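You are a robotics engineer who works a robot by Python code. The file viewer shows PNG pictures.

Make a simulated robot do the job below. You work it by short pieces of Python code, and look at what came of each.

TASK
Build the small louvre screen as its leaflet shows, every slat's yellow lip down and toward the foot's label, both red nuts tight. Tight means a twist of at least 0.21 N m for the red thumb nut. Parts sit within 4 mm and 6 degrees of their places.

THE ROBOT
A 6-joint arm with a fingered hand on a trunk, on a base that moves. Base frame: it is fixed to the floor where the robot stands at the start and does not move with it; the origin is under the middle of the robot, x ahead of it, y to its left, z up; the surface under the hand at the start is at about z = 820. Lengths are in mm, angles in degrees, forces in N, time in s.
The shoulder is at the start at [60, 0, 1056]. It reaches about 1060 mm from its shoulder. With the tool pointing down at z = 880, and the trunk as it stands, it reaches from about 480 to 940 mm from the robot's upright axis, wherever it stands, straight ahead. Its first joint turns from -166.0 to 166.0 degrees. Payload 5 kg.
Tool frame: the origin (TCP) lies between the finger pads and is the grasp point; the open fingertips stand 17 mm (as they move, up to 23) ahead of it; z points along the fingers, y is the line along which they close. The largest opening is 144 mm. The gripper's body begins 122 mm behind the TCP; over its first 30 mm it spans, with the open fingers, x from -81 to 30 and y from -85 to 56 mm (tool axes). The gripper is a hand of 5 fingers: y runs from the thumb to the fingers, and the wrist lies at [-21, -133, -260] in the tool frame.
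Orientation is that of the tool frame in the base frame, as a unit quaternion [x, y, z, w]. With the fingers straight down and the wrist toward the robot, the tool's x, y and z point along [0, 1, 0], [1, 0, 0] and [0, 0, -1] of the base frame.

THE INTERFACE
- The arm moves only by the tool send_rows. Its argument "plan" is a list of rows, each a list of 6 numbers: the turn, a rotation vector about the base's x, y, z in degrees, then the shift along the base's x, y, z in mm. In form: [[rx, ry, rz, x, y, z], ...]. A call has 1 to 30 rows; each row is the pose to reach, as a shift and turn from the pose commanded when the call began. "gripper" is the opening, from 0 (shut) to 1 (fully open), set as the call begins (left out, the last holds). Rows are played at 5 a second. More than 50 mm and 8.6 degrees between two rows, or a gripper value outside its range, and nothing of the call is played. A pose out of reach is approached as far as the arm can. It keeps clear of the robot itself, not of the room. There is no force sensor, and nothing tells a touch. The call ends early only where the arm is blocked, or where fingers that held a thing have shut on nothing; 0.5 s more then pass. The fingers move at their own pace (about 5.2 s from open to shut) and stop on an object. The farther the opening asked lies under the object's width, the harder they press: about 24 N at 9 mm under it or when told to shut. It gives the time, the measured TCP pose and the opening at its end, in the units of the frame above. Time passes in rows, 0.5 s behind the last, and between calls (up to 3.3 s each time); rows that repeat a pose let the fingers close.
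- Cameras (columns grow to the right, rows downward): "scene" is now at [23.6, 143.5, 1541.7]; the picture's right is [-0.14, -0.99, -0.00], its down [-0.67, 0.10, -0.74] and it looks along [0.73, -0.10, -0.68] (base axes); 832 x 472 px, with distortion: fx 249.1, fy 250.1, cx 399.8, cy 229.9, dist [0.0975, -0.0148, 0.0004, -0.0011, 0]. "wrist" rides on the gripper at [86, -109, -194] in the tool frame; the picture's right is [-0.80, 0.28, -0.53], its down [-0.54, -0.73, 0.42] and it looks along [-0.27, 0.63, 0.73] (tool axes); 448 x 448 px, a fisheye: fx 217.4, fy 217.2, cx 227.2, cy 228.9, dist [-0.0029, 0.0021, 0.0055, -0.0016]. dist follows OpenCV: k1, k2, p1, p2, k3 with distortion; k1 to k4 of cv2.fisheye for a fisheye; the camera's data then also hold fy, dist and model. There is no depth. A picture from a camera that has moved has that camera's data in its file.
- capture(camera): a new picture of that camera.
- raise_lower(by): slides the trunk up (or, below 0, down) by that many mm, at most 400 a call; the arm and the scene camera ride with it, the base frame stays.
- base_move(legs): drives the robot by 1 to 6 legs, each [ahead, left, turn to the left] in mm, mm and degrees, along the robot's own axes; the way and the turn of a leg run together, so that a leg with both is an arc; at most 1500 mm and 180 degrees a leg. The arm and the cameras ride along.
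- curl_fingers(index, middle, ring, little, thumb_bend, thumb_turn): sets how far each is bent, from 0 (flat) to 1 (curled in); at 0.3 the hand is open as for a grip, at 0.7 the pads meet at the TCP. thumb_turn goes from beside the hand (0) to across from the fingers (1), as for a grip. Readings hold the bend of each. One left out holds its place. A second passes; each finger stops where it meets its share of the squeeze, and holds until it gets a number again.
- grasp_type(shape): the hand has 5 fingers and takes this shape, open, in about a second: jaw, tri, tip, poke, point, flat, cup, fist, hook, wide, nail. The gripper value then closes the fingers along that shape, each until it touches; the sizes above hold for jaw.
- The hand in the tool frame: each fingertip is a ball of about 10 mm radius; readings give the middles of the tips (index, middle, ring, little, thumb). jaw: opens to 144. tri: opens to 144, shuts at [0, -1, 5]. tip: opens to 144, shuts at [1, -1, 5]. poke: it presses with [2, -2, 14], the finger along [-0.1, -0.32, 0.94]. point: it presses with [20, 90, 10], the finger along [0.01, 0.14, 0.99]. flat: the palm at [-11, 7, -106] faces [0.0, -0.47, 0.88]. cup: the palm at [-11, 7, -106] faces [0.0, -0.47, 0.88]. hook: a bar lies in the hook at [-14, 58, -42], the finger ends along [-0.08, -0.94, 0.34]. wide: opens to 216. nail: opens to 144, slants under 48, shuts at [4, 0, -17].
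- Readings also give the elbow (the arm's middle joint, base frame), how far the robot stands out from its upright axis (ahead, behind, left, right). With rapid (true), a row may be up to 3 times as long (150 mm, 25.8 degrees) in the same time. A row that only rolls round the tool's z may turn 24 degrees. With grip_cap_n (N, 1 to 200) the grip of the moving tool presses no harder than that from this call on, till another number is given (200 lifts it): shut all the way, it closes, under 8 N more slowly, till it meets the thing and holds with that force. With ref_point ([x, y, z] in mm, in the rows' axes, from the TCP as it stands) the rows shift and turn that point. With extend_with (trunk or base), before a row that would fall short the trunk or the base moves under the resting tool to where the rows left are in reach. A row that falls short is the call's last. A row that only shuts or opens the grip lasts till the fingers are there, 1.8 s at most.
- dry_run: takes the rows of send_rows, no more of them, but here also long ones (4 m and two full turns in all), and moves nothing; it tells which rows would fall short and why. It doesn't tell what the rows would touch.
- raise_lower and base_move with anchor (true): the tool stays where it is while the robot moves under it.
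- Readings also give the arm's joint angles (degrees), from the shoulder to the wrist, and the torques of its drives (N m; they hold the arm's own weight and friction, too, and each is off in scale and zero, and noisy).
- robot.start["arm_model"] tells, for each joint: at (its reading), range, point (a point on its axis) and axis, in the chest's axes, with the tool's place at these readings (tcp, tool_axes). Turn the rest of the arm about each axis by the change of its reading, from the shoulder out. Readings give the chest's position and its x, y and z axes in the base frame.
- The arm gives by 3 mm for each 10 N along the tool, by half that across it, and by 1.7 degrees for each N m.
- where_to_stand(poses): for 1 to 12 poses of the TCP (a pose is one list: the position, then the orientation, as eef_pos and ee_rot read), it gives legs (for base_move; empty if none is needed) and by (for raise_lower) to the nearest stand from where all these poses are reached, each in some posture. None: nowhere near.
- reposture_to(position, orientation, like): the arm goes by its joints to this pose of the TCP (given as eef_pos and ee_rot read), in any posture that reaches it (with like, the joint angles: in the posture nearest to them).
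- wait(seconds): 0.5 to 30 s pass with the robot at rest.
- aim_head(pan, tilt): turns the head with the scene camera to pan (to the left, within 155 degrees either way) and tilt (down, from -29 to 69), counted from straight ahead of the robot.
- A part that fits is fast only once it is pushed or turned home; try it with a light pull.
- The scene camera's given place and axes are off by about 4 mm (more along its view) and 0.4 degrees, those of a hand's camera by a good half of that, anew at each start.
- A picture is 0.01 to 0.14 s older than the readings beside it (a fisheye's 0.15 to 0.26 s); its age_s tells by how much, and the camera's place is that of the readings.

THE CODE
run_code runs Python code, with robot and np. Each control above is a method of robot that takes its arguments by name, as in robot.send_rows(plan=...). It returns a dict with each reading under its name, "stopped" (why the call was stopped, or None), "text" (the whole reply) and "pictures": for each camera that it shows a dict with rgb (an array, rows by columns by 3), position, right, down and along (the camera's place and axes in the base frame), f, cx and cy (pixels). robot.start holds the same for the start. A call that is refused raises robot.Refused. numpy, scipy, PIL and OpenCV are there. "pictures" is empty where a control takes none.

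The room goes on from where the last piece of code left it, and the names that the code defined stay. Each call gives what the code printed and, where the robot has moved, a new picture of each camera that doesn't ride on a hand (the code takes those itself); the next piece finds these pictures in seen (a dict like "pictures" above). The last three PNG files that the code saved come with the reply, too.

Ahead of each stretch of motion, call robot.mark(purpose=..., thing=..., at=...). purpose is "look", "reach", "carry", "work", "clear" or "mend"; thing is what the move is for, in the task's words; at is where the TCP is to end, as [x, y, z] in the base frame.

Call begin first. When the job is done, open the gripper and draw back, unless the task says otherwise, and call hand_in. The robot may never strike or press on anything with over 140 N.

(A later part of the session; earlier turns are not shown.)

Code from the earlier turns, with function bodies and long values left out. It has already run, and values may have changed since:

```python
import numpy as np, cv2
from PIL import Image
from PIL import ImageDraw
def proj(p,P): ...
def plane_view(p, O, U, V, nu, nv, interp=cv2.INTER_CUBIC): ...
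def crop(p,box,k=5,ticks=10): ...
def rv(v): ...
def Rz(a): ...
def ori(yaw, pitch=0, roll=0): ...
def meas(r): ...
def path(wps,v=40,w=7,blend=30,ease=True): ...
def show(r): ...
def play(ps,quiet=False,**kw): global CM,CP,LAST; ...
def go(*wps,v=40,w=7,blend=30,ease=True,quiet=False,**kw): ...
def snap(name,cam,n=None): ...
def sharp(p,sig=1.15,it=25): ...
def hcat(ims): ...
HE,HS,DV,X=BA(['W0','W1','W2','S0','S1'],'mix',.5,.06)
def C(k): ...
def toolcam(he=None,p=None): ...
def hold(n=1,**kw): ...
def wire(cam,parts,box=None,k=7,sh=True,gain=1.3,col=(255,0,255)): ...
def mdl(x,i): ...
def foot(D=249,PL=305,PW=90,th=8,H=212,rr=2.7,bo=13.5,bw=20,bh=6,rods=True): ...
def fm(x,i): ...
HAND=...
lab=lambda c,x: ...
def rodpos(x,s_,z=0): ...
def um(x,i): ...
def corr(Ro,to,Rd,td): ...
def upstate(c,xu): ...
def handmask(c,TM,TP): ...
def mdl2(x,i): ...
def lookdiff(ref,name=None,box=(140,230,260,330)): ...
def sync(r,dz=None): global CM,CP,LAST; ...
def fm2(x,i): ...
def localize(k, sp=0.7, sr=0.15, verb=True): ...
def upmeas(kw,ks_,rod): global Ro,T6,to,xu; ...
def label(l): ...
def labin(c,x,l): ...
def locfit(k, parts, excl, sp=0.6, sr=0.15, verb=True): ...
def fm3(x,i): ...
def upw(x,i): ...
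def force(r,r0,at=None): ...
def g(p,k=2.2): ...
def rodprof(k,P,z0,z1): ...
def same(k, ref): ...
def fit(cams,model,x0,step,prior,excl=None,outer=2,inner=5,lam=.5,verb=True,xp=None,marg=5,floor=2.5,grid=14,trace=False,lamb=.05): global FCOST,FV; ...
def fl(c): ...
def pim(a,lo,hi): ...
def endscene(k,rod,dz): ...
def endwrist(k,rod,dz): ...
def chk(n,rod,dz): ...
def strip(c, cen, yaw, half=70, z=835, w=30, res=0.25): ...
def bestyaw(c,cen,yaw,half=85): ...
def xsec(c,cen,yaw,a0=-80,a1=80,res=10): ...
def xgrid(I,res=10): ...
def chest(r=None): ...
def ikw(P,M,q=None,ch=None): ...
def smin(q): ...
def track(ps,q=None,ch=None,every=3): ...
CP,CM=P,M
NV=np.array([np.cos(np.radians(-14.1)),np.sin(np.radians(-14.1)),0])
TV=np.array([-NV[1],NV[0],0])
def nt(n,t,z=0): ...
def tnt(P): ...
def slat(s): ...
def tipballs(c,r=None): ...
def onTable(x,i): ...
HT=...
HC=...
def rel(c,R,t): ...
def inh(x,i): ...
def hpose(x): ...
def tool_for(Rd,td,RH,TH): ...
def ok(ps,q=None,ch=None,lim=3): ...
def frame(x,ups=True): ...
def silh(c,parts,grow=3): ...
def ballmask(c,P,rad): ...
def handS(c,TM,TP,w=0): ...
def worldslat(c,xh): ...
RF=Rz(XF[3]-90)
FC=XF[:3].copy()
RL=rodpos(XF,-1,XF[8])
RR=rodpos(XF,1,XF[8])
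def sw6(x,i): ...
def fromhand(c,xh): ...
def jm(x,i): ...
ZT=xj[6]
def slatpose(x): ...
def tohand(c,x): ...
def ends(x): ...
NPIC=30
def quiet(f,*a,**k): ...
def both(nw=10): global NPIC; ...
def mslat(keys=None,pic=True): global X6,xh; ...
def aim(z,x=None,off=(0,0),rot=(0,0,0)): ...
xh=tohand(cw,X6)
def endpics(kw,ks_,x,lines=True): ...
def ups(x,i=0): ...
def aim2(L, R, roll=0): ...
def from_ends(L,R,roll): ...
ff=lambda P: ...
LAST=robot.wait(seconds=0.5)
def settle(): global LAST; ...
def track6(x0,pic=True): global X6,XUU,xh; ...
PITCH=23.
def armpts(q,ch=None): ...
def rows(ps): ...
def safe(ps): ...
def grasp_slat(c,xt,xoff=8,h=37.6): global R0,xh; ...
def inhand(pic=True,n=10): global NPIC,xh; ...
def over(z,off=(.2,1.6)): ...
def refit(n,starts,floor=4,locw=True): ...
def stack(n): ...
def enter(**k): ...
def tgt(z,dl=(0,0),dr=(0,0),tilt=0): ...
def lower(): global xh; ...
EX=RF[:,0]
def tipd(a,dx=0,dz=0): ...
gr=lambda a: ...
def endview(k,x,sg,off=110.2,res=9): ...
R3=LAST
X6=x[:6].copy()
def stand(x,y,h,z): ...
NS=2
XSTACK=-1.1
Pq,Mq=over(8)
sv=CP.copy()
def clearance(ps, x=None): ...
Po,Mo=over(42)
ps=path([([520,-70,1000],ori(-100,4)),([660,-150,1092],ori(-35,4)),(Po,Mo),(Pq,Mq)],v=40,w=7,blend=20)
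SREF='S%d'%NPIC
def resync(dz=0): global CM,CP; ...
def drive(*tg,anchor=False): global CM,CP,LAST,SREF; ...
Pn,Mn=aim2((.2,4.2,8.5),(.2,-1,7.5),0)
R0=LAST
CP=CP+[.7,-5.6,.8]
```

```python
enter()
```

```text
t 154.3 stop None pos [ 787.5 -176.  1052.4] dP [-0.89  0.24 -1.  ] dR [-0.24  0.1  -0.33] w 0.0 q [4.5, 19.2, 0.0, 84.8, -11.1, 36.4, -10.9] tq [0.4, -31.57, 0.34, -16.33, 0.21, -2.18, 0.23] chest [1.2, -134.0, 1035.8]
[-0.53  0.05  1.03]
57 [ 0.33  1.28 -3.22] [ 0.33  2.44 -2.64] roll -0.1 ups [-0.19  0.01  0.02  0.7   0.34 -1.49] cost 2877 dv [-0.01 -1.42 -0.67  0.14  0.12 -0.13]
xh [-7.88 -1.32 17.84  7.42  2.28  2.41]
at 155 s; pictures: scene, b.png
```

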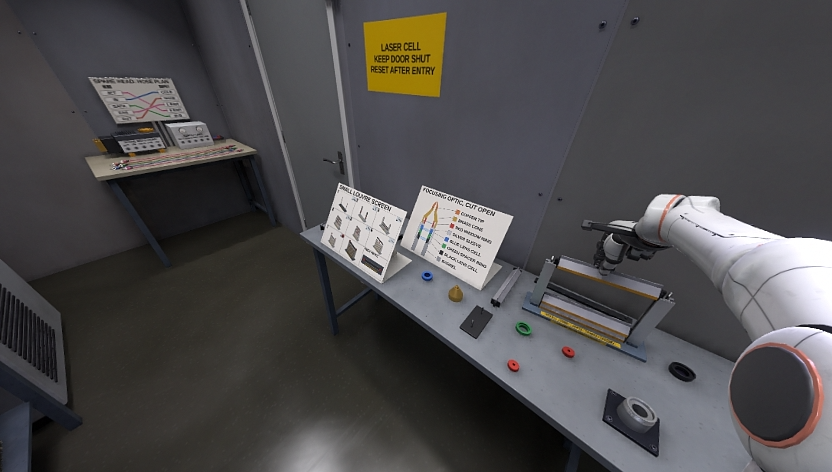

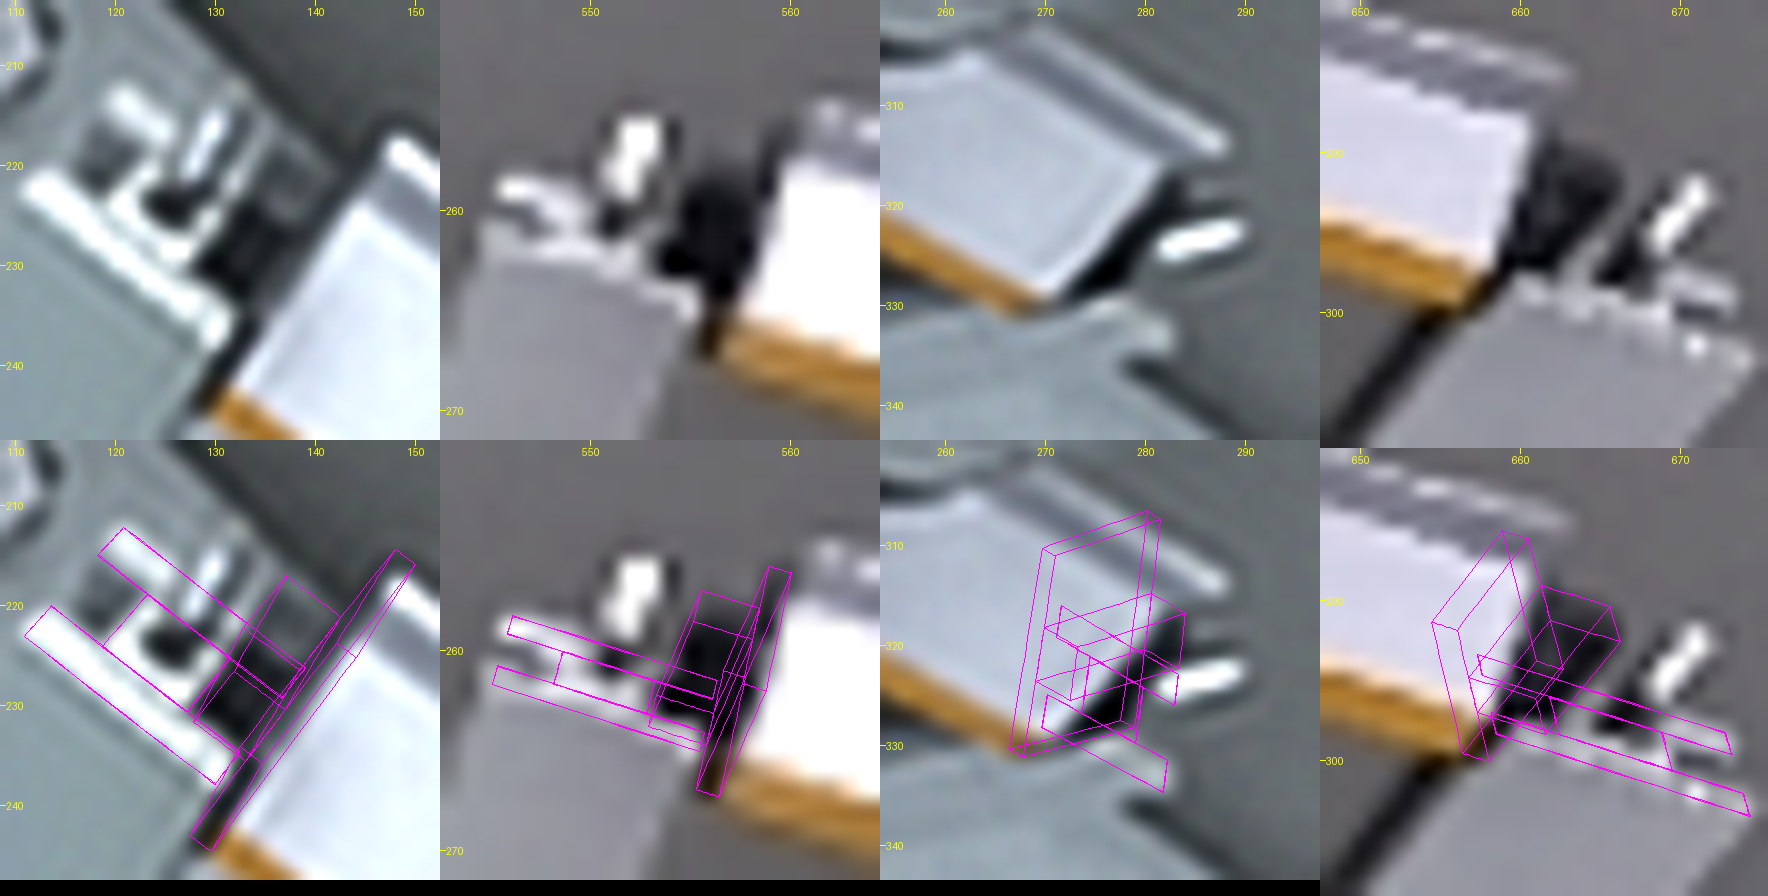

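```python
def seatz(): return -182.5+PITCH*NS
def look6(*zz,x=0):
    global X6,xh,XUU
    k2=both(); xx=refit(NPIC,[from_ends((x,1.9,a),(x,1.4,b),0) for a,b in zz]); X6=xx[:6].copy(); xh=tohand(C(k2[0]),X6); print('xh',xh); return ends(X6)
def at6(x,z,tilt=0): return aim2((x,2.0,z+tilt),(x,1.3,z-tilt),0)
def slide():
    # down the grooves to 4 mm over the fin below
    zf=seatz()+13.3; Pm,Mm=at6(XSTACK+1.1,zf+4,.4); P1,M1=tgt(-12)
    if zf+4<-20: go((P1,M1),(Pm,Mm),v=14,blend=5)
    else: go((Pm,Mm),v=5)
    settle(); print(force(LAST,R0)); return look6((zf+4.4,zf+3.6),x=XSTACK+1)
def hook():
    global R3
    zf=seatz()+13.3; R3=LAST; xs=XSTACK
    play([at6(xs+a,zf+b,t) for a,b,t in((1.1,1.5,.5),(1.1,-1,.5),(-.2,-1.6,.5),(-1.3,-2,.3),(-1.8,-2.7,0),(-1.5,-4.5,0))]); settle(); print(force(LAST,R3))
    e=look6((zf-4,zf-4),(zf,zf-8),x=xs); return max(e[0][2],e[1][2])<zf-1.8
def seat():
    global XSTACK
    zs=seatz(); e=ends(X6); d=zs-(e[0][2]+e[1][2])/2-.8; P0=CP+EX*1.2
    play([(P0+[0,0,d*f],CM) for f in(.2,.45,.7,.88,1)]); settle(); print('seat force',force(LAST,R3))
    e=look6((zs,zs),x=XSTACK); XSTACK=(e[0][0]+e[1][0])/2
    hcat([wire(C('W%d'%NPIC),sw6(X6,0)[1:],box=(90,190,310,350),k=4),wire(C('S%d'%NPIC),sw6(X6,0)[1:],k=6)]).save('a.png')
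    return max(abs(e[0][2]-zs),abs(e[1][2]-zs))<2
e=slide()
if abs(e[0][2]-e[1][2])<4 and abs(e[0][2]-seatz()-17.5)<3:
    okk=hook(); print('passed',okk)
    if okk: print('seated',seat())
```

```text
t 157.3 stop None pos [ 787.3 -176.4  936.7] dP [-0.94 -0.28 -0.48] dR [-0.41  0.18 -0.02] w 0.0 q [4.5, 24.5, 0.0, 94.0, -8.0, 19.5, -5.0] tq [-0.43, -32.76, -0.04, -14.74, 0.2, -2.22, 0.18] chest [1.3, -134.0, 1035.8]
[ 0.76 -0.18  0.2 ]
58 [  -0.08    0.6  -118.55] [  -0.08    2.41 -118.42] roll 0.7 ups [-0.24 -0.04  0.67  0.23 -0.51 -1.46] cost 3596 dv [-0.39 -0.62 -0.9   0.18  0.08  0.01]
xh [-7.97 -1.63 17.05  6.75  2.35  2.3 ]
t 159.2 stop None pos [ 788.4 -175.2  930.6] dP [-0.78 -1.5   2.62] dR [-0.02  0.36 -0.27] w 0.0 q [4.3, 25.4, 0.0, 93.4, -9.8, 20.2, -2.5] tq [-3.66, -28.64, 0.06, -12.74, 0.69, -1.32, 0.44] chest [0.9, -134.4, 1035.9]
[-0.89 -4.72  5.53]
59 [  -1.11    1.39 -121.31] [  -1.27    2.27 -129.8 ] roll -1.2 ups [-0.29  0.    0.51 -0.71 -0.47 -0.5 ] cost 4173 dv [-0.2  -0.92 -1.11  0.25 -0.06  0.01]
59 [  -1.13    1.36 -121.3 ] [  -1.29    2.26 -129.83] roll -1.2 ups [-0.28 -0.01  0.45 -0.74 -0.5  -0.46] cost 4217 dv [-0.2  -0.92 -1.11  0.25 -0.06  0.01]
xh [-8.29 -1.57 18.11  7.87  4.17  1.68]
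passed False
at 160 s; pictures: scene
```

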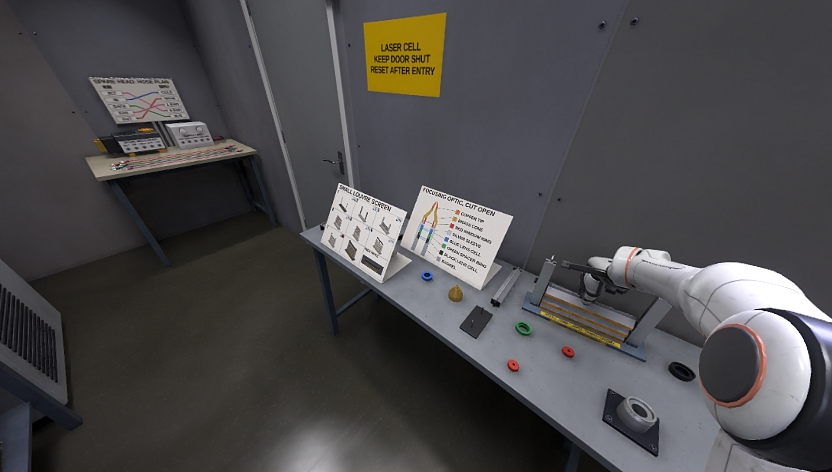

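```python
P0,M0=CP.copy(),CM.copy(); M1=rv(RF[:,1]*-.7)@M0
robot.mark(purpose='mend',thing='slat',at=[789,-175,930])
play([(P0+[0,0,2]+EX*1.8,M0),(P0+[0,0,4.7]+EX*1.8,M1)]); settle(); print(force(LAST,R3))
e=look6((-121.3,-123),x=-1)
```

```text
t 160.4 stop None pos [ 788.7 -176.   931.6] dP [-0.31 -0.51 -1.08] dR [ 0.03  0.47 -0.31] w 0.0 q [4.1, 25.3, 0.0, 93.1, -12.0, 21.0, -1.0] tq [-0.53, -31.35, 0.18, -14.94, 0.21, -1.82, 0.23] chest [1.3, -133.9, 1035.7]
[0.33 0.06 0.63]
60 [  -1.09    0.65 -120.31] [  -1.17    2.21 -126.46] roll -0.6 ups [-0.18 -0.02  0.65  0.66  0.31 -1.55] cost 3861 dv [-0.23 -0.73 -0.32  0.22 -0.1  -0.04]
xh [-8.11 -1.73 18.03  7.03  4.2   1.48]
at 161 s; pictures: scene
```

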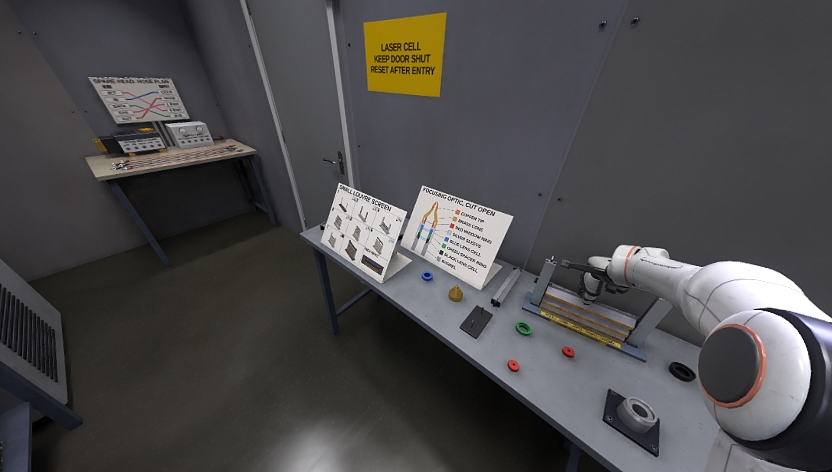

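```python
def zeff(x=None):
    e=ends(X6 if x is None else x); return np.array([e[0][2]+1.2*(e[0][1]-2.1),e[1][2]+.9*(e[1][1]-1.3)])
P0,M0=CP.copy(),CM.copy()
r=play([(P0+[0,0,.8]-EX*.5,M0),(P0+[0,0,.8]-EX*1.5,M0),(P0+[0,0,.3]-EX*2,M0),(P0+[0,0,-1]-EX*2,M0)]); settle(); print(force(LAST,R3))
e=look6((-124,-124),(-121,-127),x=-1); print(zeff())
```

```text
t 162.1 stop None pos [ 788.2 -174.8  931.8] dP [-1.   -1.3   0.12] dR [-0.13  0.48 -0.32] w 0.0 q [3.9, 25.4, 0.0, 93.1, -12.6, 21.0, -0.4] tq [-2.36, -31.76, 0.22, -15.14, 0.48, -1.99, 0.36] chest [1.2, -134.2, 1035.8]
[-0.64 -2.43 -0.2 ]
61 [  -1.18    0.98 -124.84] [  -1.18    1.97 -124.47] roll -1.3 ups [-0.28  0.01  0.47  0.09  0.2  -1.25] cost 4071 dv [ 0.35 -1.43 -0.79  0.13  0.15 -0.12]
61 [  -1.21    0.8  -124.5 ] [  -1.21    1.98 -124.49] roll -1.2 ups [-0.29  0.04  0.37  0.06  0.16 -1.15] cost 4001 dv [ 0.35 -1.43 -0.79  0.13  0.15 -0.12]
xh [-8.37 -1.92 17.68  7.41  2.86  1.48]
[-126.06 -123.88]
at 163 s; pictures: scene
```

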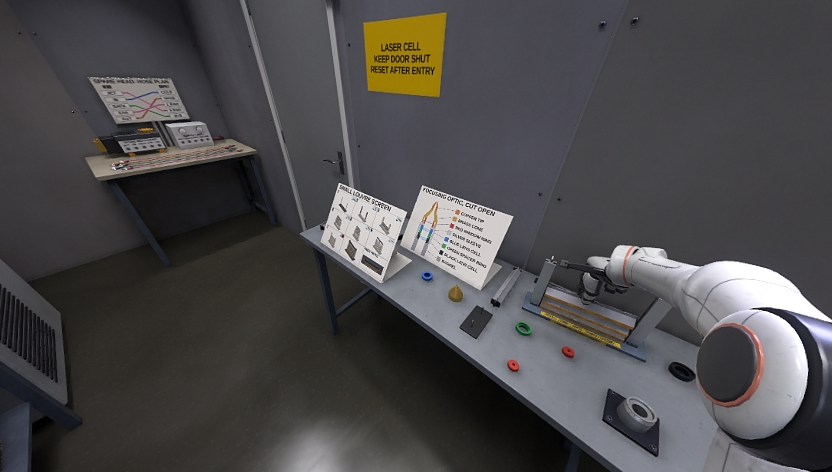

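```python
robot.mark(purpose='carry',thing='slat',at=[789,-175,919])
print(seat(),zeff())
```

```text
t 163.8 stop None pos [ 788.8 -175.7  920.6] dP [-0.29 -1.01  1.73] dR [ 0.02  0.32 -0.15] w 0.0 q [3.9, 26.2, 0.0, 93.6, -12.4, 19.4, 0.2] tq [0.48, -29.8, -0.06, -13.97, 0.19, -1.57, 0.14] chest [1.0, -134.0, 1035.9]
seat force [-0.88  0.08  3.84]
62 [  -1.18    1.53 -135.16] [  -1.19    1.79 -134.74] roll -1.3 ups [-0.49 -0.04  0.92  0.13 -0.14 -0.56] cost 4107 dv [-0.17 -0.26  0.79  0.2  -0.04 -0.18]
xh [-8.53 -1.68 17.81  7.8   2.65  1.73]
True [-135.84 -134.3 ]
at 164 s; pictures: scene, a.png
```

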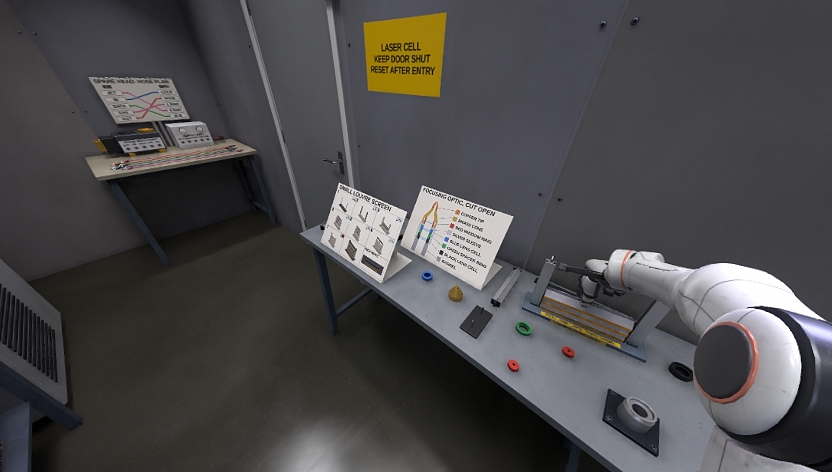

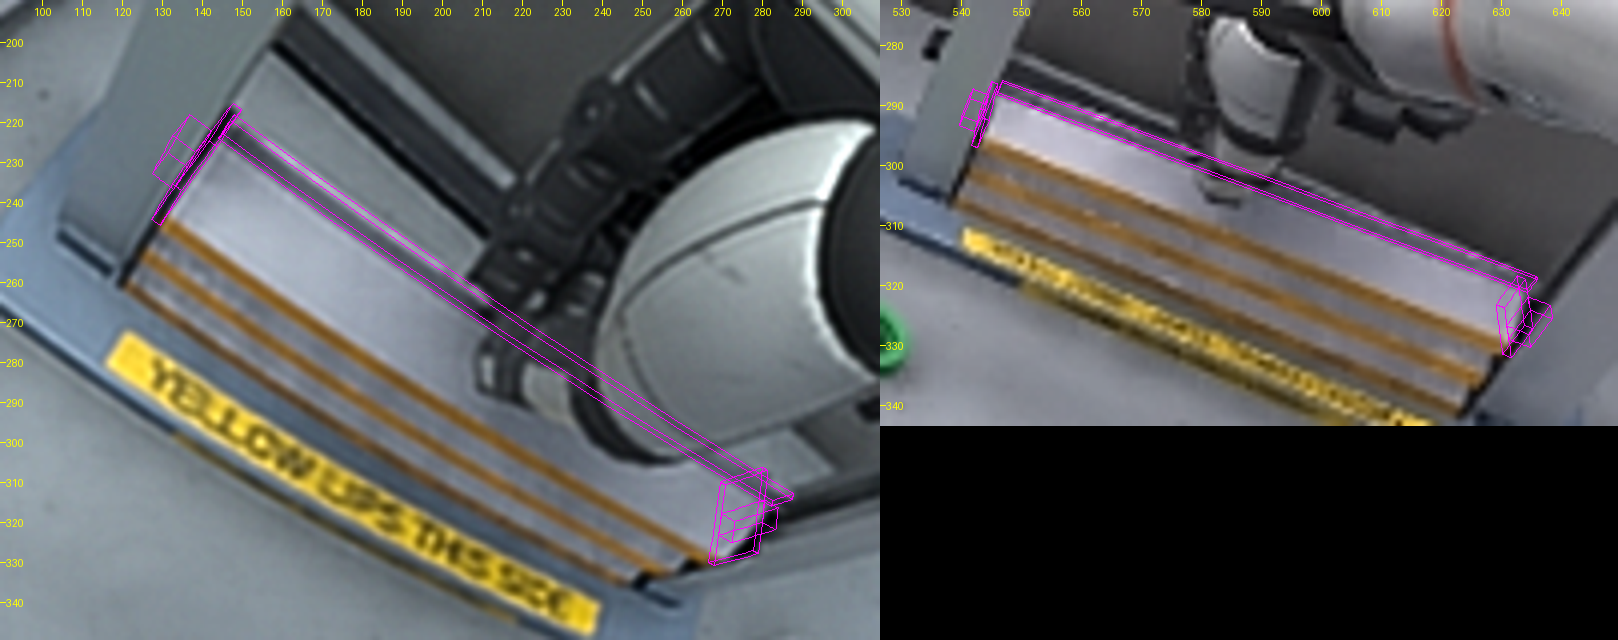

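```python
cs=C('S%d'%NPIC)
im=plane_view(g(cs,1.5),np.r_[FC[:2],960]+RF@[-140,-16.5,0],RF[:,0]/4,[0,0,-.25],1120,560); Image.fromarray(im).save('c.png')
yy=(im[:,200:900,0].astype(float)-im[:,200:900,2]).mean(1)
from scipy.signal import find_peaks
pk=find_peaks(yy,prominence=8)[0]; print(960-pk*.25)
def ntmap(c,n0,n1,t0,t1,z=821,s=2,grid=50):
    im=Image.fromarray(plane_view(c,nt(n1,t1,z),-TV/s,-NV/s,int((t1-t0)*s),int((n1-n0)*s))); d=ImageDraw.Draw(im)
    for n in range(int(np.ceil(n0/grid)*grid),int(n1)+1,grid):
        d.text((2,(n1-n)*s),str(n),fill=(255,255,0))
        for t in range(int(np.ceil(t0/grid)*grid),int(t1)+1,grid):
            u,v=(t1-t)*s,(n1-n)*s; d.line([u-3,v,u+3,v],fill=(255,0,0)); d.line([u,v-3,u,v+3],fill=(255,0,0))
    for t in range(int(np.ceil(t0/grid)*grid),int(t1)+1,grid): d.text(((t1-t)*s,2),str(t),fill=(255,255,0))
    return im
hcat([ntmap(g(cs,1.3),450,970,30,400),ntmap(g(sharp(C('W57')),1.3),450,970,30,400)]).save('a.png')
hcat([ntmap(g(sharp(C('W9')),1.3),450,970,30,400),ntmap(g(sharp(C('W42')),1.3),450,970,30,400)]).save('b.png')
```

```text
[888.5  864.25 840.25]
at 164 s; pictures: c.png, a.png, b.png
```

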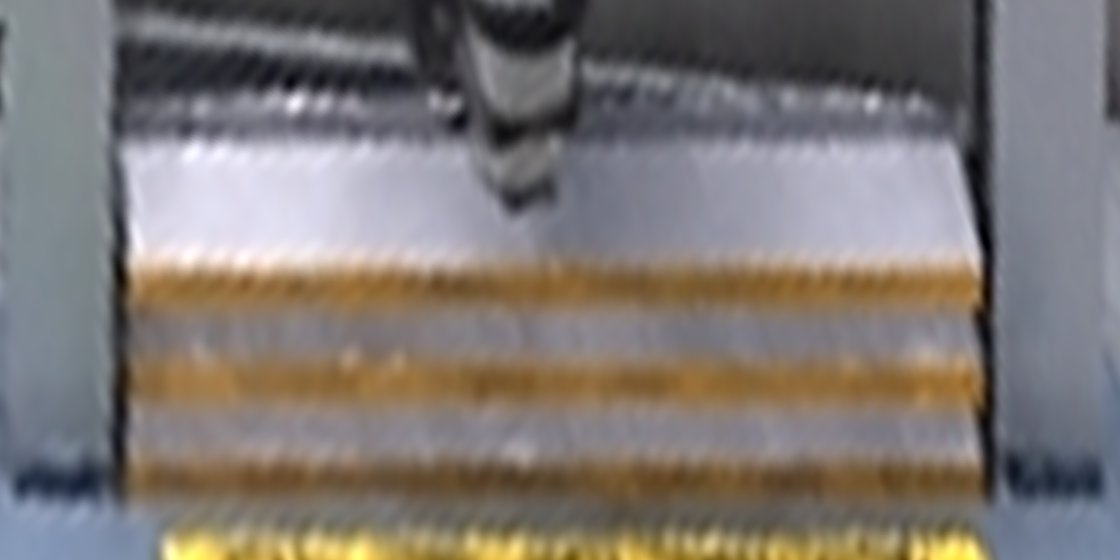

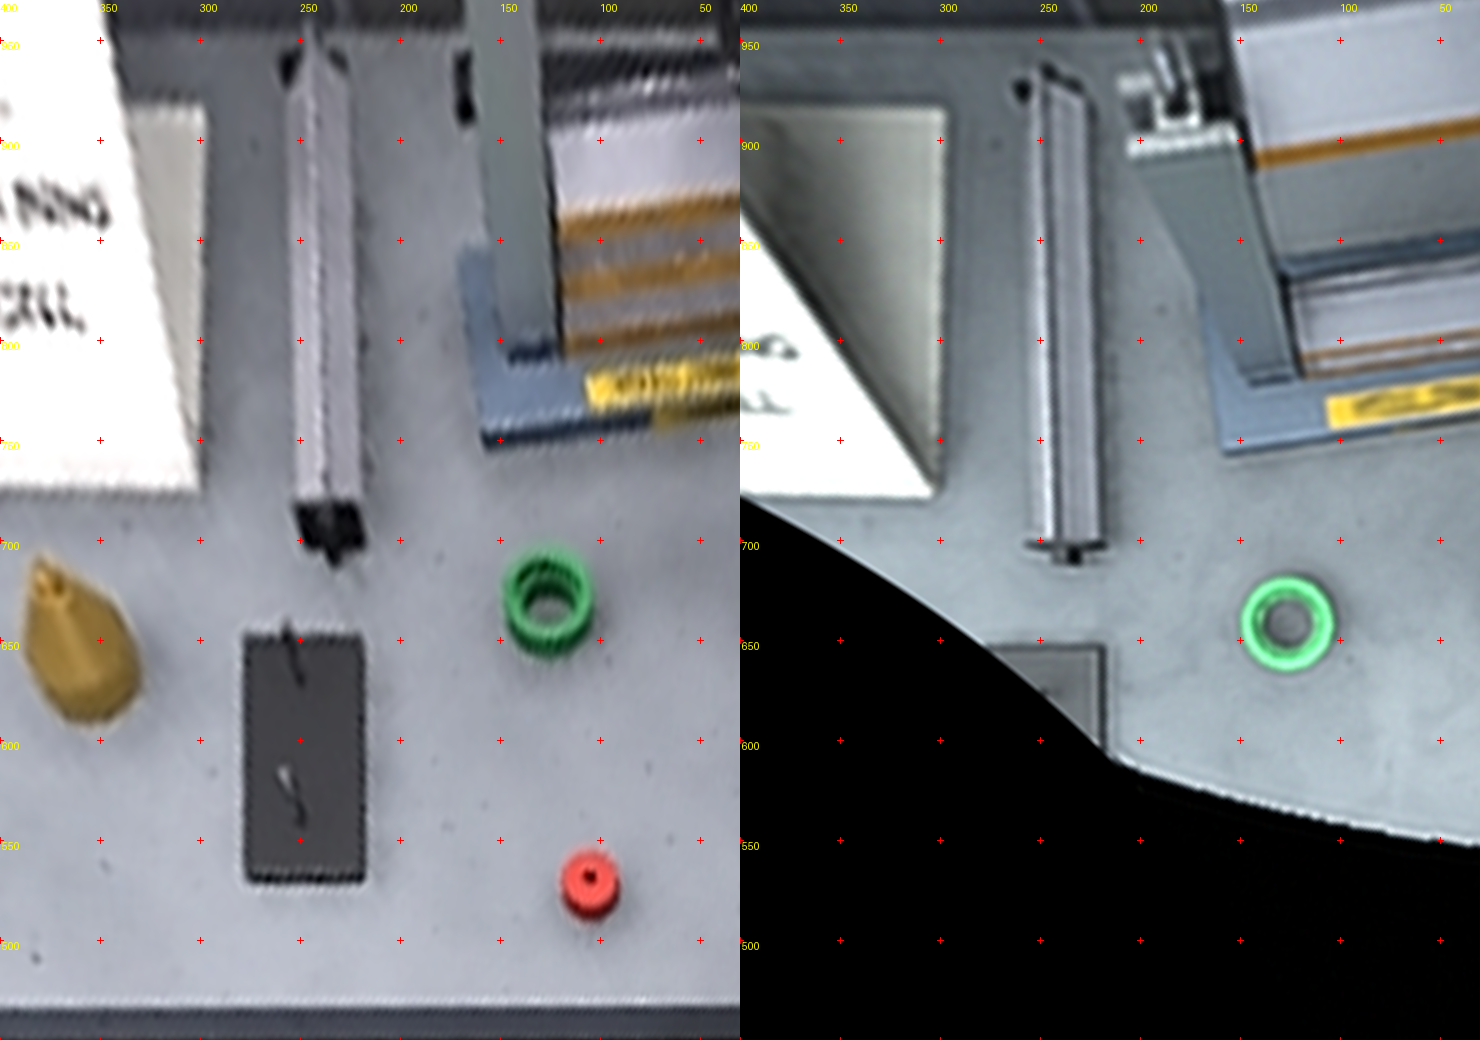

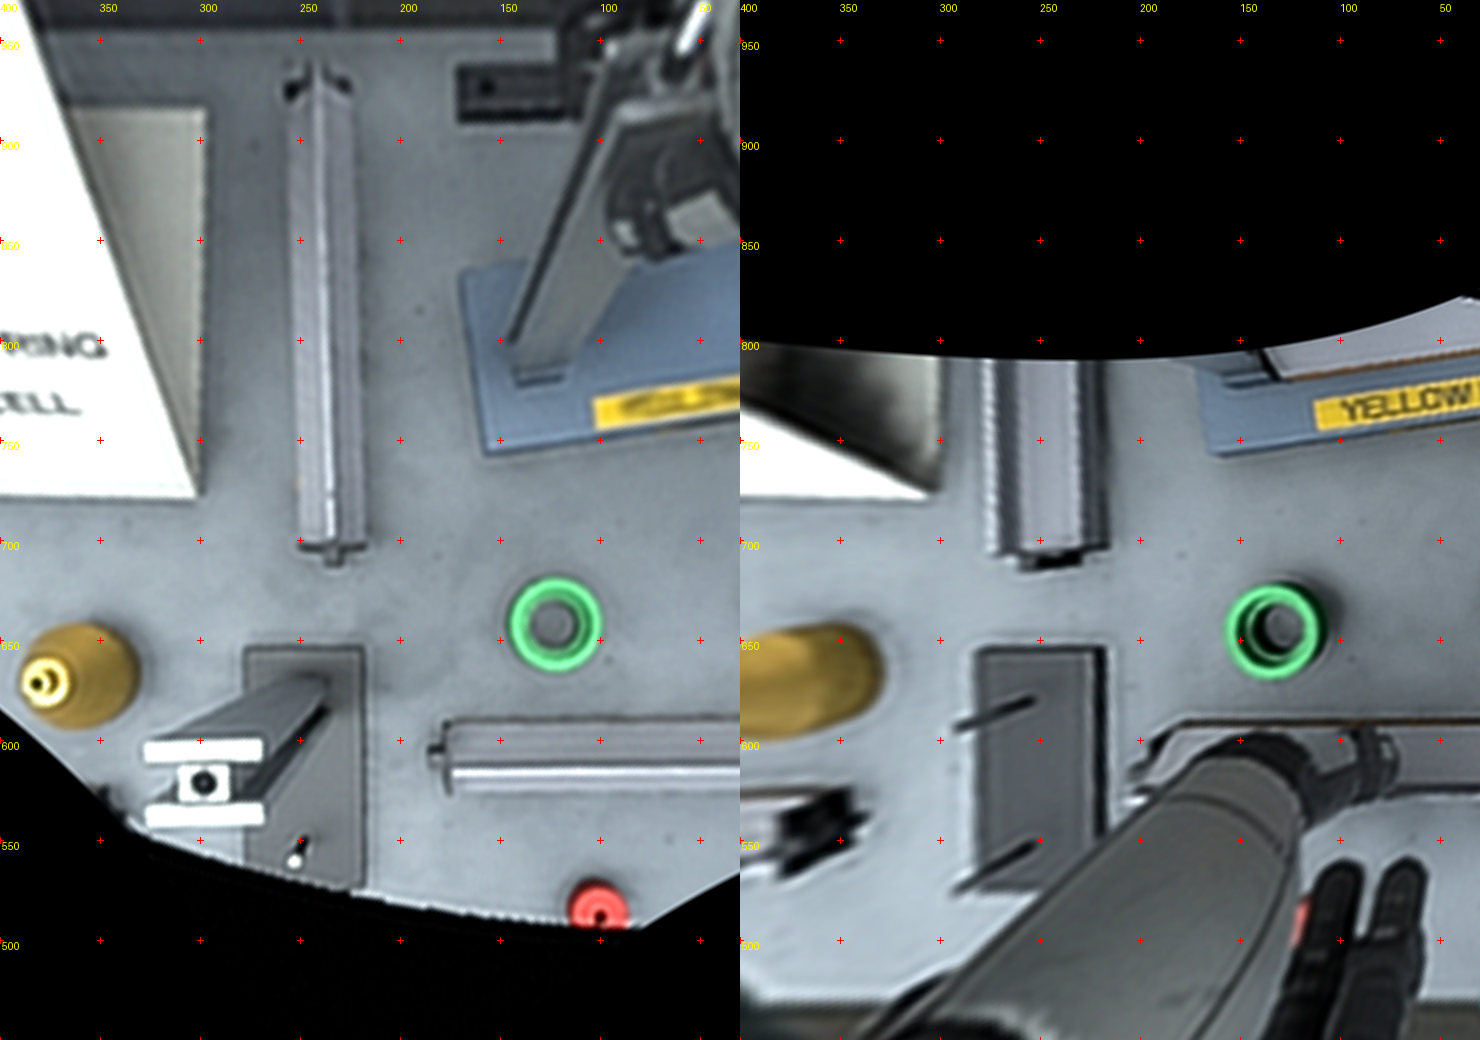

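```python
PITCH=24
def seatz(): return -183+PITCH*NS
c=C('W57'); xC,sd=fit([c,C('W9')],onTable,[839,32,77.75-180,ZT],[.5,.5,.2,.5],[3,3,1,1],excl=[HC,HAND]); print(tnt(xC))
RsC=Rz(xC[2]-90); PC=np.array([xC[0],xC[1],821.4])+RsC@[75,.6,37.6]; print(PC,tnt(PC))
for roll in(3,):
    MC=ori(xC[2],4,roll); cam=PC+MC@[86,-109,-194]; print(roll,tnt(cam),cam[2],'leaflet n',755.4+(cam[2]-877)*.58)
for b in((0,-134),(40,-100),(60,-60),(80,0),(100,60)):
    for z in(1036,1100):
        q,e=ikw(PC,MC,np.array([-25,40,0,70,-69,113,96.]),stand(*b,0,z)); q2,e2=ikw([790,-178,942],ori(-5.7,7),np.array([4,25,0,93,-12,20,0.]),stand(*b,0,z)); print(b,z,q.round(),round(e,1),round(smin(q)),'| foot',q2.round(),round(e2,1),round(smin(q2)))
```

```text
x [ 838.13   31.01 -102.34  819.68] 
sd [0.06 0.03 0.02 0.08] 
last 0.05 cost 2334.2 [2.5, 2.5]
[805.32 234.26]
[764.73  46.46 859.  ] [730.38 231.36]
3 [802.74 355.9 ] 1049.1700600098588 leaflet n 855.2586348057181
(0, -134) 1036 [-25.  84.   0.   2. -97. 150.  59.] 14.8 10 | foot [ 5. 25.  0. 93. -7. 21. -3.] 0.0 31
(0, -134) 1100 [-25.  88.   0.   2. -91. 143.  67.] 11.0 11 | foot [ 5. 30.  0. 96. -6. 12. -0.] 0.0 19
(40, -100) 1036 [-24.  59.   0.  47. -75. 121.  89.] 0.0 37 | foot [  9.  20.   0. 100.   4.  19. -15.] 0.0 27
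(40, -100) 1100 [-24.  63.   0.  49. -71. 114.  96.] 0.0 40 | foot [  9.  25.   0. 103.  14.  10. -21.] 0.0 14
(60, -60) 1036 [-22.  51.   0.  61. -71. 111.  96.] 0.0 51 | foot [ 14.  18.   0. 103.  15.  19. -30.] 0.0 27
(60, -60) 1100 [-22.  56.   0.  63. -67. 105. 102.] 0.0 53 | foot [ 14.  23.   0. 106.  34.  11. -45.] 0.0 15
(80, 0) 1036 [-18.  44.   0.  74. -68. 102. 100.] 0.0 62 | foot [ 21.  18.   0. 103.  28.  22. -49.] 0.0 31
(80, 0) 1100 [-18.  49.   0.  75. -66.  96. 107.] 0.0 63 | foot [ 21.  23.   0. 106.  49.  15. -66.] 0.0 20
(100, 60) 1036 [-13.  38.   0.  84. -67.  95. 103.] 0.0 70 | foot [ 28.  19.   0. 102.  35.  27. -62.] 0.0 36
(100, 60) 1100 [-13.  43.   0.  85. -65.  88. 109.] 0.0 70 | foot [ 28.  24.   0. 105.  53.  21. -78.] 0.0 27
at 164 s; pictures: none, as the robot has not moved
```

```python
HB=np.array([(12,18,5,10),(-12,18,5,10),(0,-20,4,10),(12,33,-25,12),(-12,33,-25,12),(12,42,-60,14),(-12,42,-60,14),(12,38,-100,19),(-15,38,-100,19),(-40,36,-100,19),(-63,30,-110,19),(-38,25,-50,13),(-60,20,-62,13),(3,-33,-28,14),(8,-45,-65,22),(6,-50,-105,26),(-25,-10,-140,52),(-22,-60,-180,44),(-21,-100,-225,44),(-21,-133,-260,50),(88,-113,-199,18),(60,-108,-203,12),(35,-103,-207,12)],float)
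def board(p,n0,t0,t1,zt=1090,sl=.58):
    # distance to a leaning leaflet
    n=p[:,:2]@NV[:2]; t=p[:,:2]@TV[:2]; u=np.array([sl,1])/np.hypot(sl,1); d=np.c_[n-n0,p[:,2]-820]; s=np.clip(d@u,0,(zt-820)/u[1])
    return np.hypot(np.linalg.norm(d-s[:,None]*u,axis=1),np.maximum(np.maximum(t0-t,t-t1),0))-2
def post(p,q,r,zt): return np.hypot(np.maximum(np.linalg.norm(p[:,:2]-q[:2],axis=1)-r,0),np.maximum(p[:,2]-zt,0))
OB={'foc':lambda p:board(p,722,297,715),'lou':lambda p:board(p,495,596,1019),'wall':lambda p:958-p[:,:2]@NV[:2],'upL':lambda p:np.minimum(post(p,RL,16,1018),post(p,RL,3,1044)),'upR':lambda p:np.minimum(post(p,RR,16,1018),post(p,RR,3,1044)),'cone':lambda p:post(p,nt(630,358),27,885),'barrel':lambda p:post(p,np.array([540,-268.]),40,892)}
def body(P,M,q,ch=None,held=None):
    B=np.c_[HB[:,:3]@M.T+P,HB[:,3]]; A=armpts(q,ch); L=[np.r_[a+(b-a)*f,55] for a,b in zip(A[2:-1],A[3:]) for f in np.linspace(0,1,6)]
    B=np.vstack([B,L])
    if held is not None:
        RH,TH=hpose(held); B=np.vstack([B,np.c_[(np.array([[a,0,14] for a in np.linspace(-102,102,12)])@RH.T+TH)@M.T+P,np.full(12,20)]])
    return B
def room(ps,ch=None,held=None,q=None):
    qs=track(ps,q,ch,every=0); out={}
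    for i,((P,M),q) in enumerate(zip(ps,qs)):
        B=body(P,M,q,ch,held)
        for k,f in OB.items():
            d=f(B[:,:3])-B[:,3]; j=int(d.argmin())
            if k not in out or d[j]<out[k][0]: out[k]=(round(d[j]),i,j)
    print({k:v for k,v in out.items() if v[0]<150}); return out
def ballpic(k,box,s=5):
    c=C(k); r=c['r']; P,M=meas(r); B=body(P,M,np.array(r['joint angles']),chest(r)); im=crop(g(c,1.3),box,s); d=ImageDraw.Draw(im)
    for b in B:
        v=b[:3]-c['position']; a=np.cross(v,[0,0,1]); a/=np.linalg.norm(a); e=np.cross(v,a); e/=np.linalg.norm(e); th=np.linspace(0,6.284,25)[:,None]
        u=proj(c,b[:3]+b[3]*(np.cos(th)*a+np.sin(th)*e)); d.line([tuple(t) for t in (u-box[:2]+.5)*s],fill=(255,0,255))
    return im
hcat([ballpic('S53',(460,200,640,380),4),ballpic('S56',(570,160,750,340),4)]).save('a.png')
MC=ori(xC[2],4,2); dB=np.array([45,29,0.])
ps=path([(CP+[0,0,30],None),([784,-178,1060],ori(-6,4)),([690,-110,1060],ori(-40,4)),([670,-10,980],ori(-80,4)),(PC+[0,0,32]-dB,MC)],v=40,w=8,blend=30)
ok(ps); room(ps); room([(PC,MC)],ch=stand(45,-105,0,1036),q=[-24,59,0,47,-75,121,89]);
```

```text
plan n 17 err 0.0 smin 31 dq 17 margin 37 end [-25.  58.   0.  45. -78. 127.  83.]
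{'foc': (70, 16, 20), 'wall': (101, 2, 6), 'upL': (56, 16, 7), 'upR': (52, 0, 12), 'cone': (105, 16, 14)}
{'foc': (19, 0, 14), 'wall': (132, 0, 20), 'upL': (46, 0, 5), 'cone': (87, 0, 14)}
at 164 s; pictures: a.png
```

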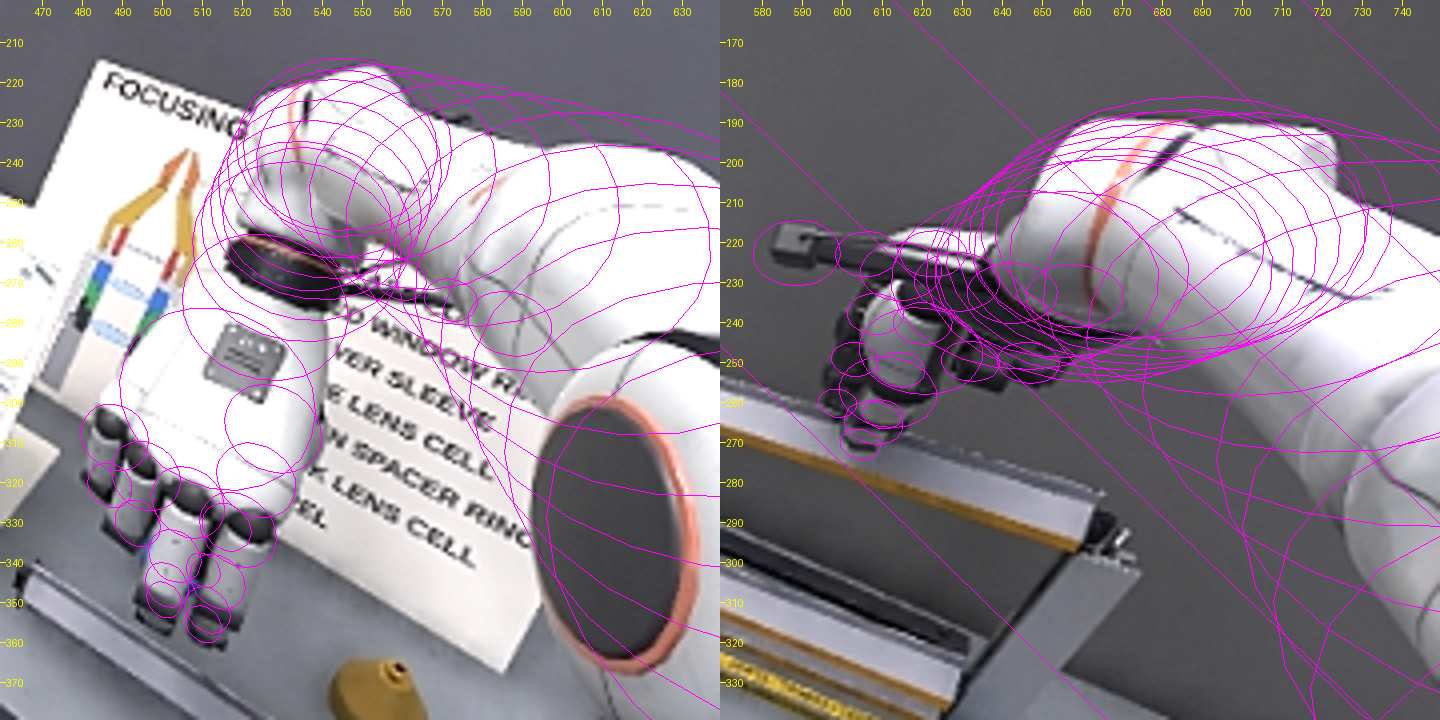

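```python
NS=3
safe(ps)
robot.mark(purpose='clear',thing='slat',at=[784,-178,1060])
hold(1,gripper=0.16)
robot.mark(purpose='reach',thing='slat',at=[765,46,859])
play(ps)
b=LAST['robot x, y, heading']; drive((b[0]+45,b[1]+29,b[2])); settle(); resync()
kw,ks_=both(12); c=C(kw)
xt,sd=fit([c],onTable,[xC[0],xC[1],xC[2],ZT],[.5,.5,.2,.5],[2,2,1,2],excl=[HT]); print(c['TP'],DV.get(kw))
hcat([wire(c,onTable(xt,0),k=5),ballpic(ks_,(470,200,640,370),4)]).save('a.png')
```

```text
plan n 17 err 0.0 smin 31 dq 17 margin 37 end [-25.  58.   0.  45. -78. 127.  83.]
t 165.8 stop None pos [ 788.1 -173.6  919.5] dP [-0.99  1.09  0.63] dR [ 0.02  0.32 -0.15] w 24.5 q [3.9, 26.2, 0.0, 93.8, -12.6, 19.2, 0.5] tq [0.6, -32.34, 0.15, -15.16, 0.22, -1.96, 0.2] chest [1.3, -134.0, 1035.8]
t 170.4 stop None pos [718.9  16.  891.1] dP [-0.83 -1.46  0.1 ] dR [ 0.09  0.29 -0.01] w 24.4 q [-24.6, 57.2, 0.0, 45.4, -78.2, 126.9, 83.0] tq [0.99, -38.96, -0.08, -12.3, -1.82, -0.05, 0.14] chest [1.9, -132.7, 1036.1]
base [45.7, -104.4, 0.2]
t 171.7 stop None pos [764.1  44.3 890.1] dP [0. 0. 0.] dR [0. 0. 0.] w 24.4 q [-24.6, 57.3, 0.0, 45.4, -78.2, 126.9, 83.0] tq [0.17, -39.35, -0.25, -12.67, -1.83, -0.02, 0.16] chest [47.5, -104.9, 1035.1]
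x [ 835.57   29.54 -102.07  818.03] 
sd [0.43 0.19 0.08 0.4 ] 
last 1.23 cost 4756.6 [2.5]
[764.13  44.6  890.65] None
at 172 s; pictures: scene, a.png
```

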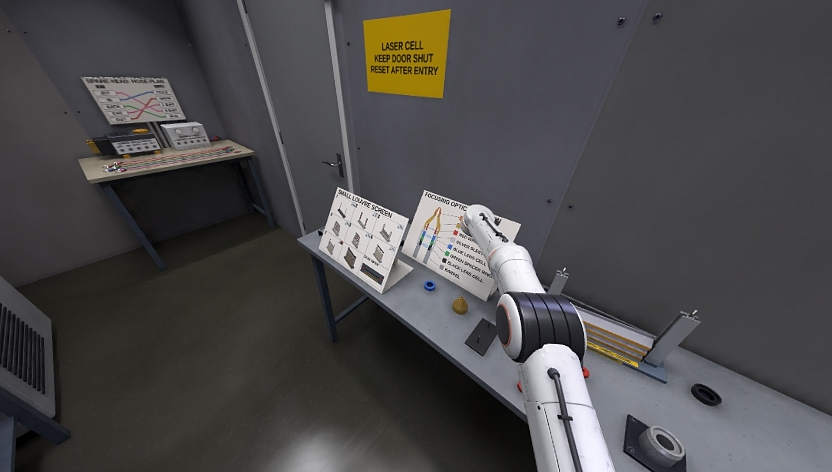

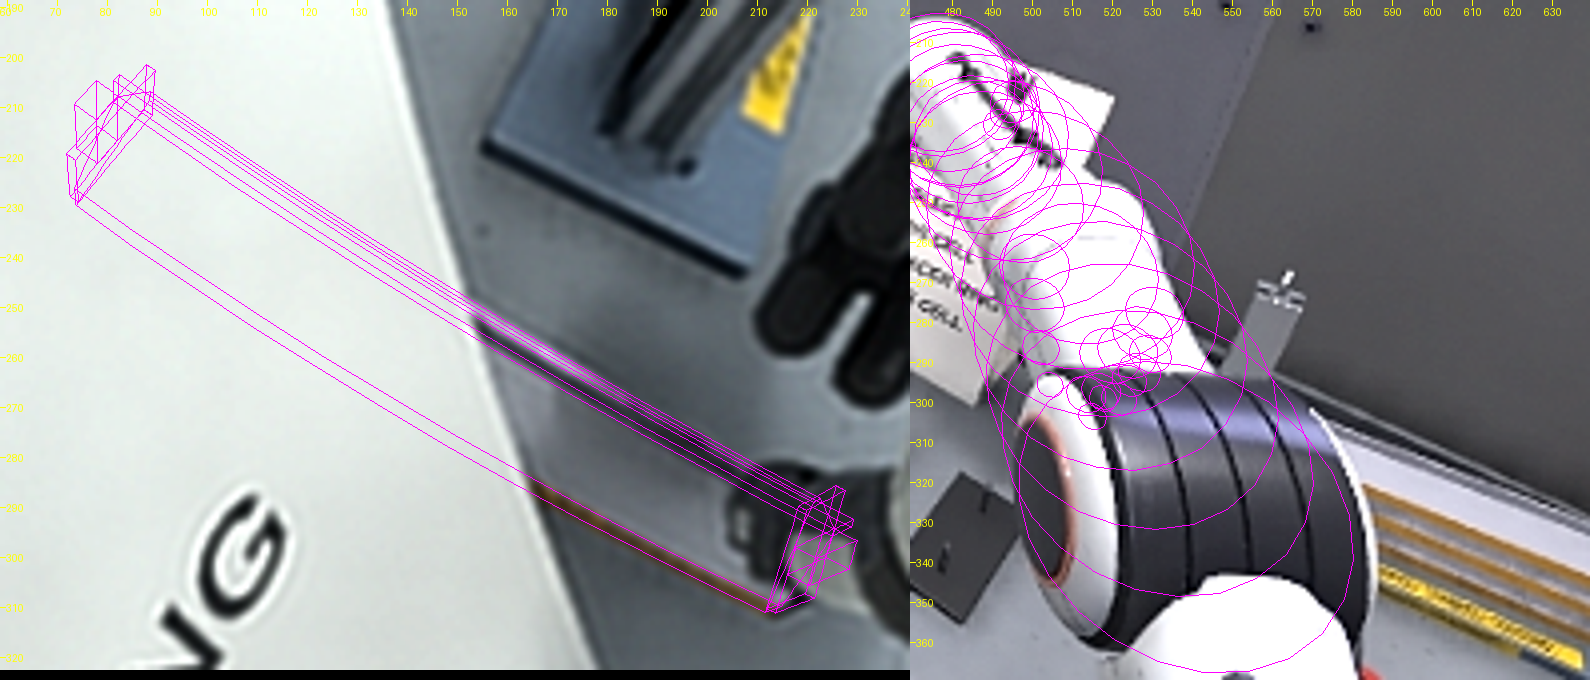

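```python
mk=np.zeros((448,448),np.uint8); cv2.fillPoly(mk,[np.array([[0,150],[125,150],[158,255],[185,330],[0,330]])],1)
xt,sd=fit([c],onTable,[xC[0],xC[1],xC[2],820.8],[.5,.5,.2,.5],[2,2,.3,.3],excl=[HT|(mk>0)]); print(tnt(xt))
Rs=Rz(xt[2]-90); Pd=np.array([xt[0],xt[1],821.2])+Rs@[75,.6,37.6]; print(Pd)
P1,M1=corr(c['TM'],c['TP'],ori(xt[2],4,1),Pd); room([(P1,M1)])
R0=go((P1+[0,0,12],M1),(P1,M1),v=9,blend=3)
r=hold(1,gripper=0.0); print(r['fingertips'],force(r,R0))
robot.mark(purpose='carry',thing='slat',at=list(nt(560,183,859)))
go((CP+nt(-8,-6,22),None),v=7); settle()
NPIC+=1; w=snap('W%d'%NPIC,'wrist',10); tc=toolcam(p=w); xh=np.array([75,-1.5,17.5,5,0,0.])
wire(tc,inh(xh,0),box=(60,160,315,345),k=5).save('a.png')
```

```text
x [ 836.61   30.88 -102.14  821.2 ] 
sd [0.36 0.16 0.09 0.27] 
last 0.03 cost 1092.9 [2.5]
[803.88 233.76]
[763.16  46.06 858.8 ]
{'foc': (19, 0, 14), 'wall': (131, 0, 20), 'upL': (46, 0, 5), 'cone': (87, 0, 14)}
t 173.6 stop None pos [762.9  47.2 858.1] dP [-0.23  1.34 -0.55] dR [ 0.05  0.09 -0.37] w 24.4 q [-24.6, 59.4, 0.0, 46.2, -75.8, 123.8, 86.0] tq [0.62, -39.8, 0.24, -12.11, -1.59, -0.09, 0.28] chest [47.5, -104.9, 1035.2]
t 175.9 stop None pos [762.7  47.  858.3] dP [-0.43  1.14 -0.35] dR [ 0.06  0.21 -0.37] w 0.0 q [-24.6, 59.4, 0.0, 46.1, -75.9, 124.1, 85.7] tq [0.23, -37.97, 0.16, -12.11, -1.62, 0.15, 0.17] chest [47.4, -104.9, 1035.2]
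[[12.3, 8.2, 5.5], [-12.0, 8.2, 5.1], [-35.1, -9.1, -87.2], [-51.8, -9.5, -94.9], [-0.1, -9.5, 3.9]] [ 1.19  0.49 -0.15]
t 177.4 stop None pos [753.8  43.4 880.9] dP [-0.11  1.41  0.25] dR [ 0.18  0.19 -0.48] w 0.0 q [-24.7, 55.7, 0.0, 49.5, -76.0, 124.4, 85.4] tq [0.65, -39.65, -0.26, -12.47, -1.73, -0.07, 0.28] chest [47.5, -104.9, 1035.2]
at 178 s; pictures: scene, a.png
```

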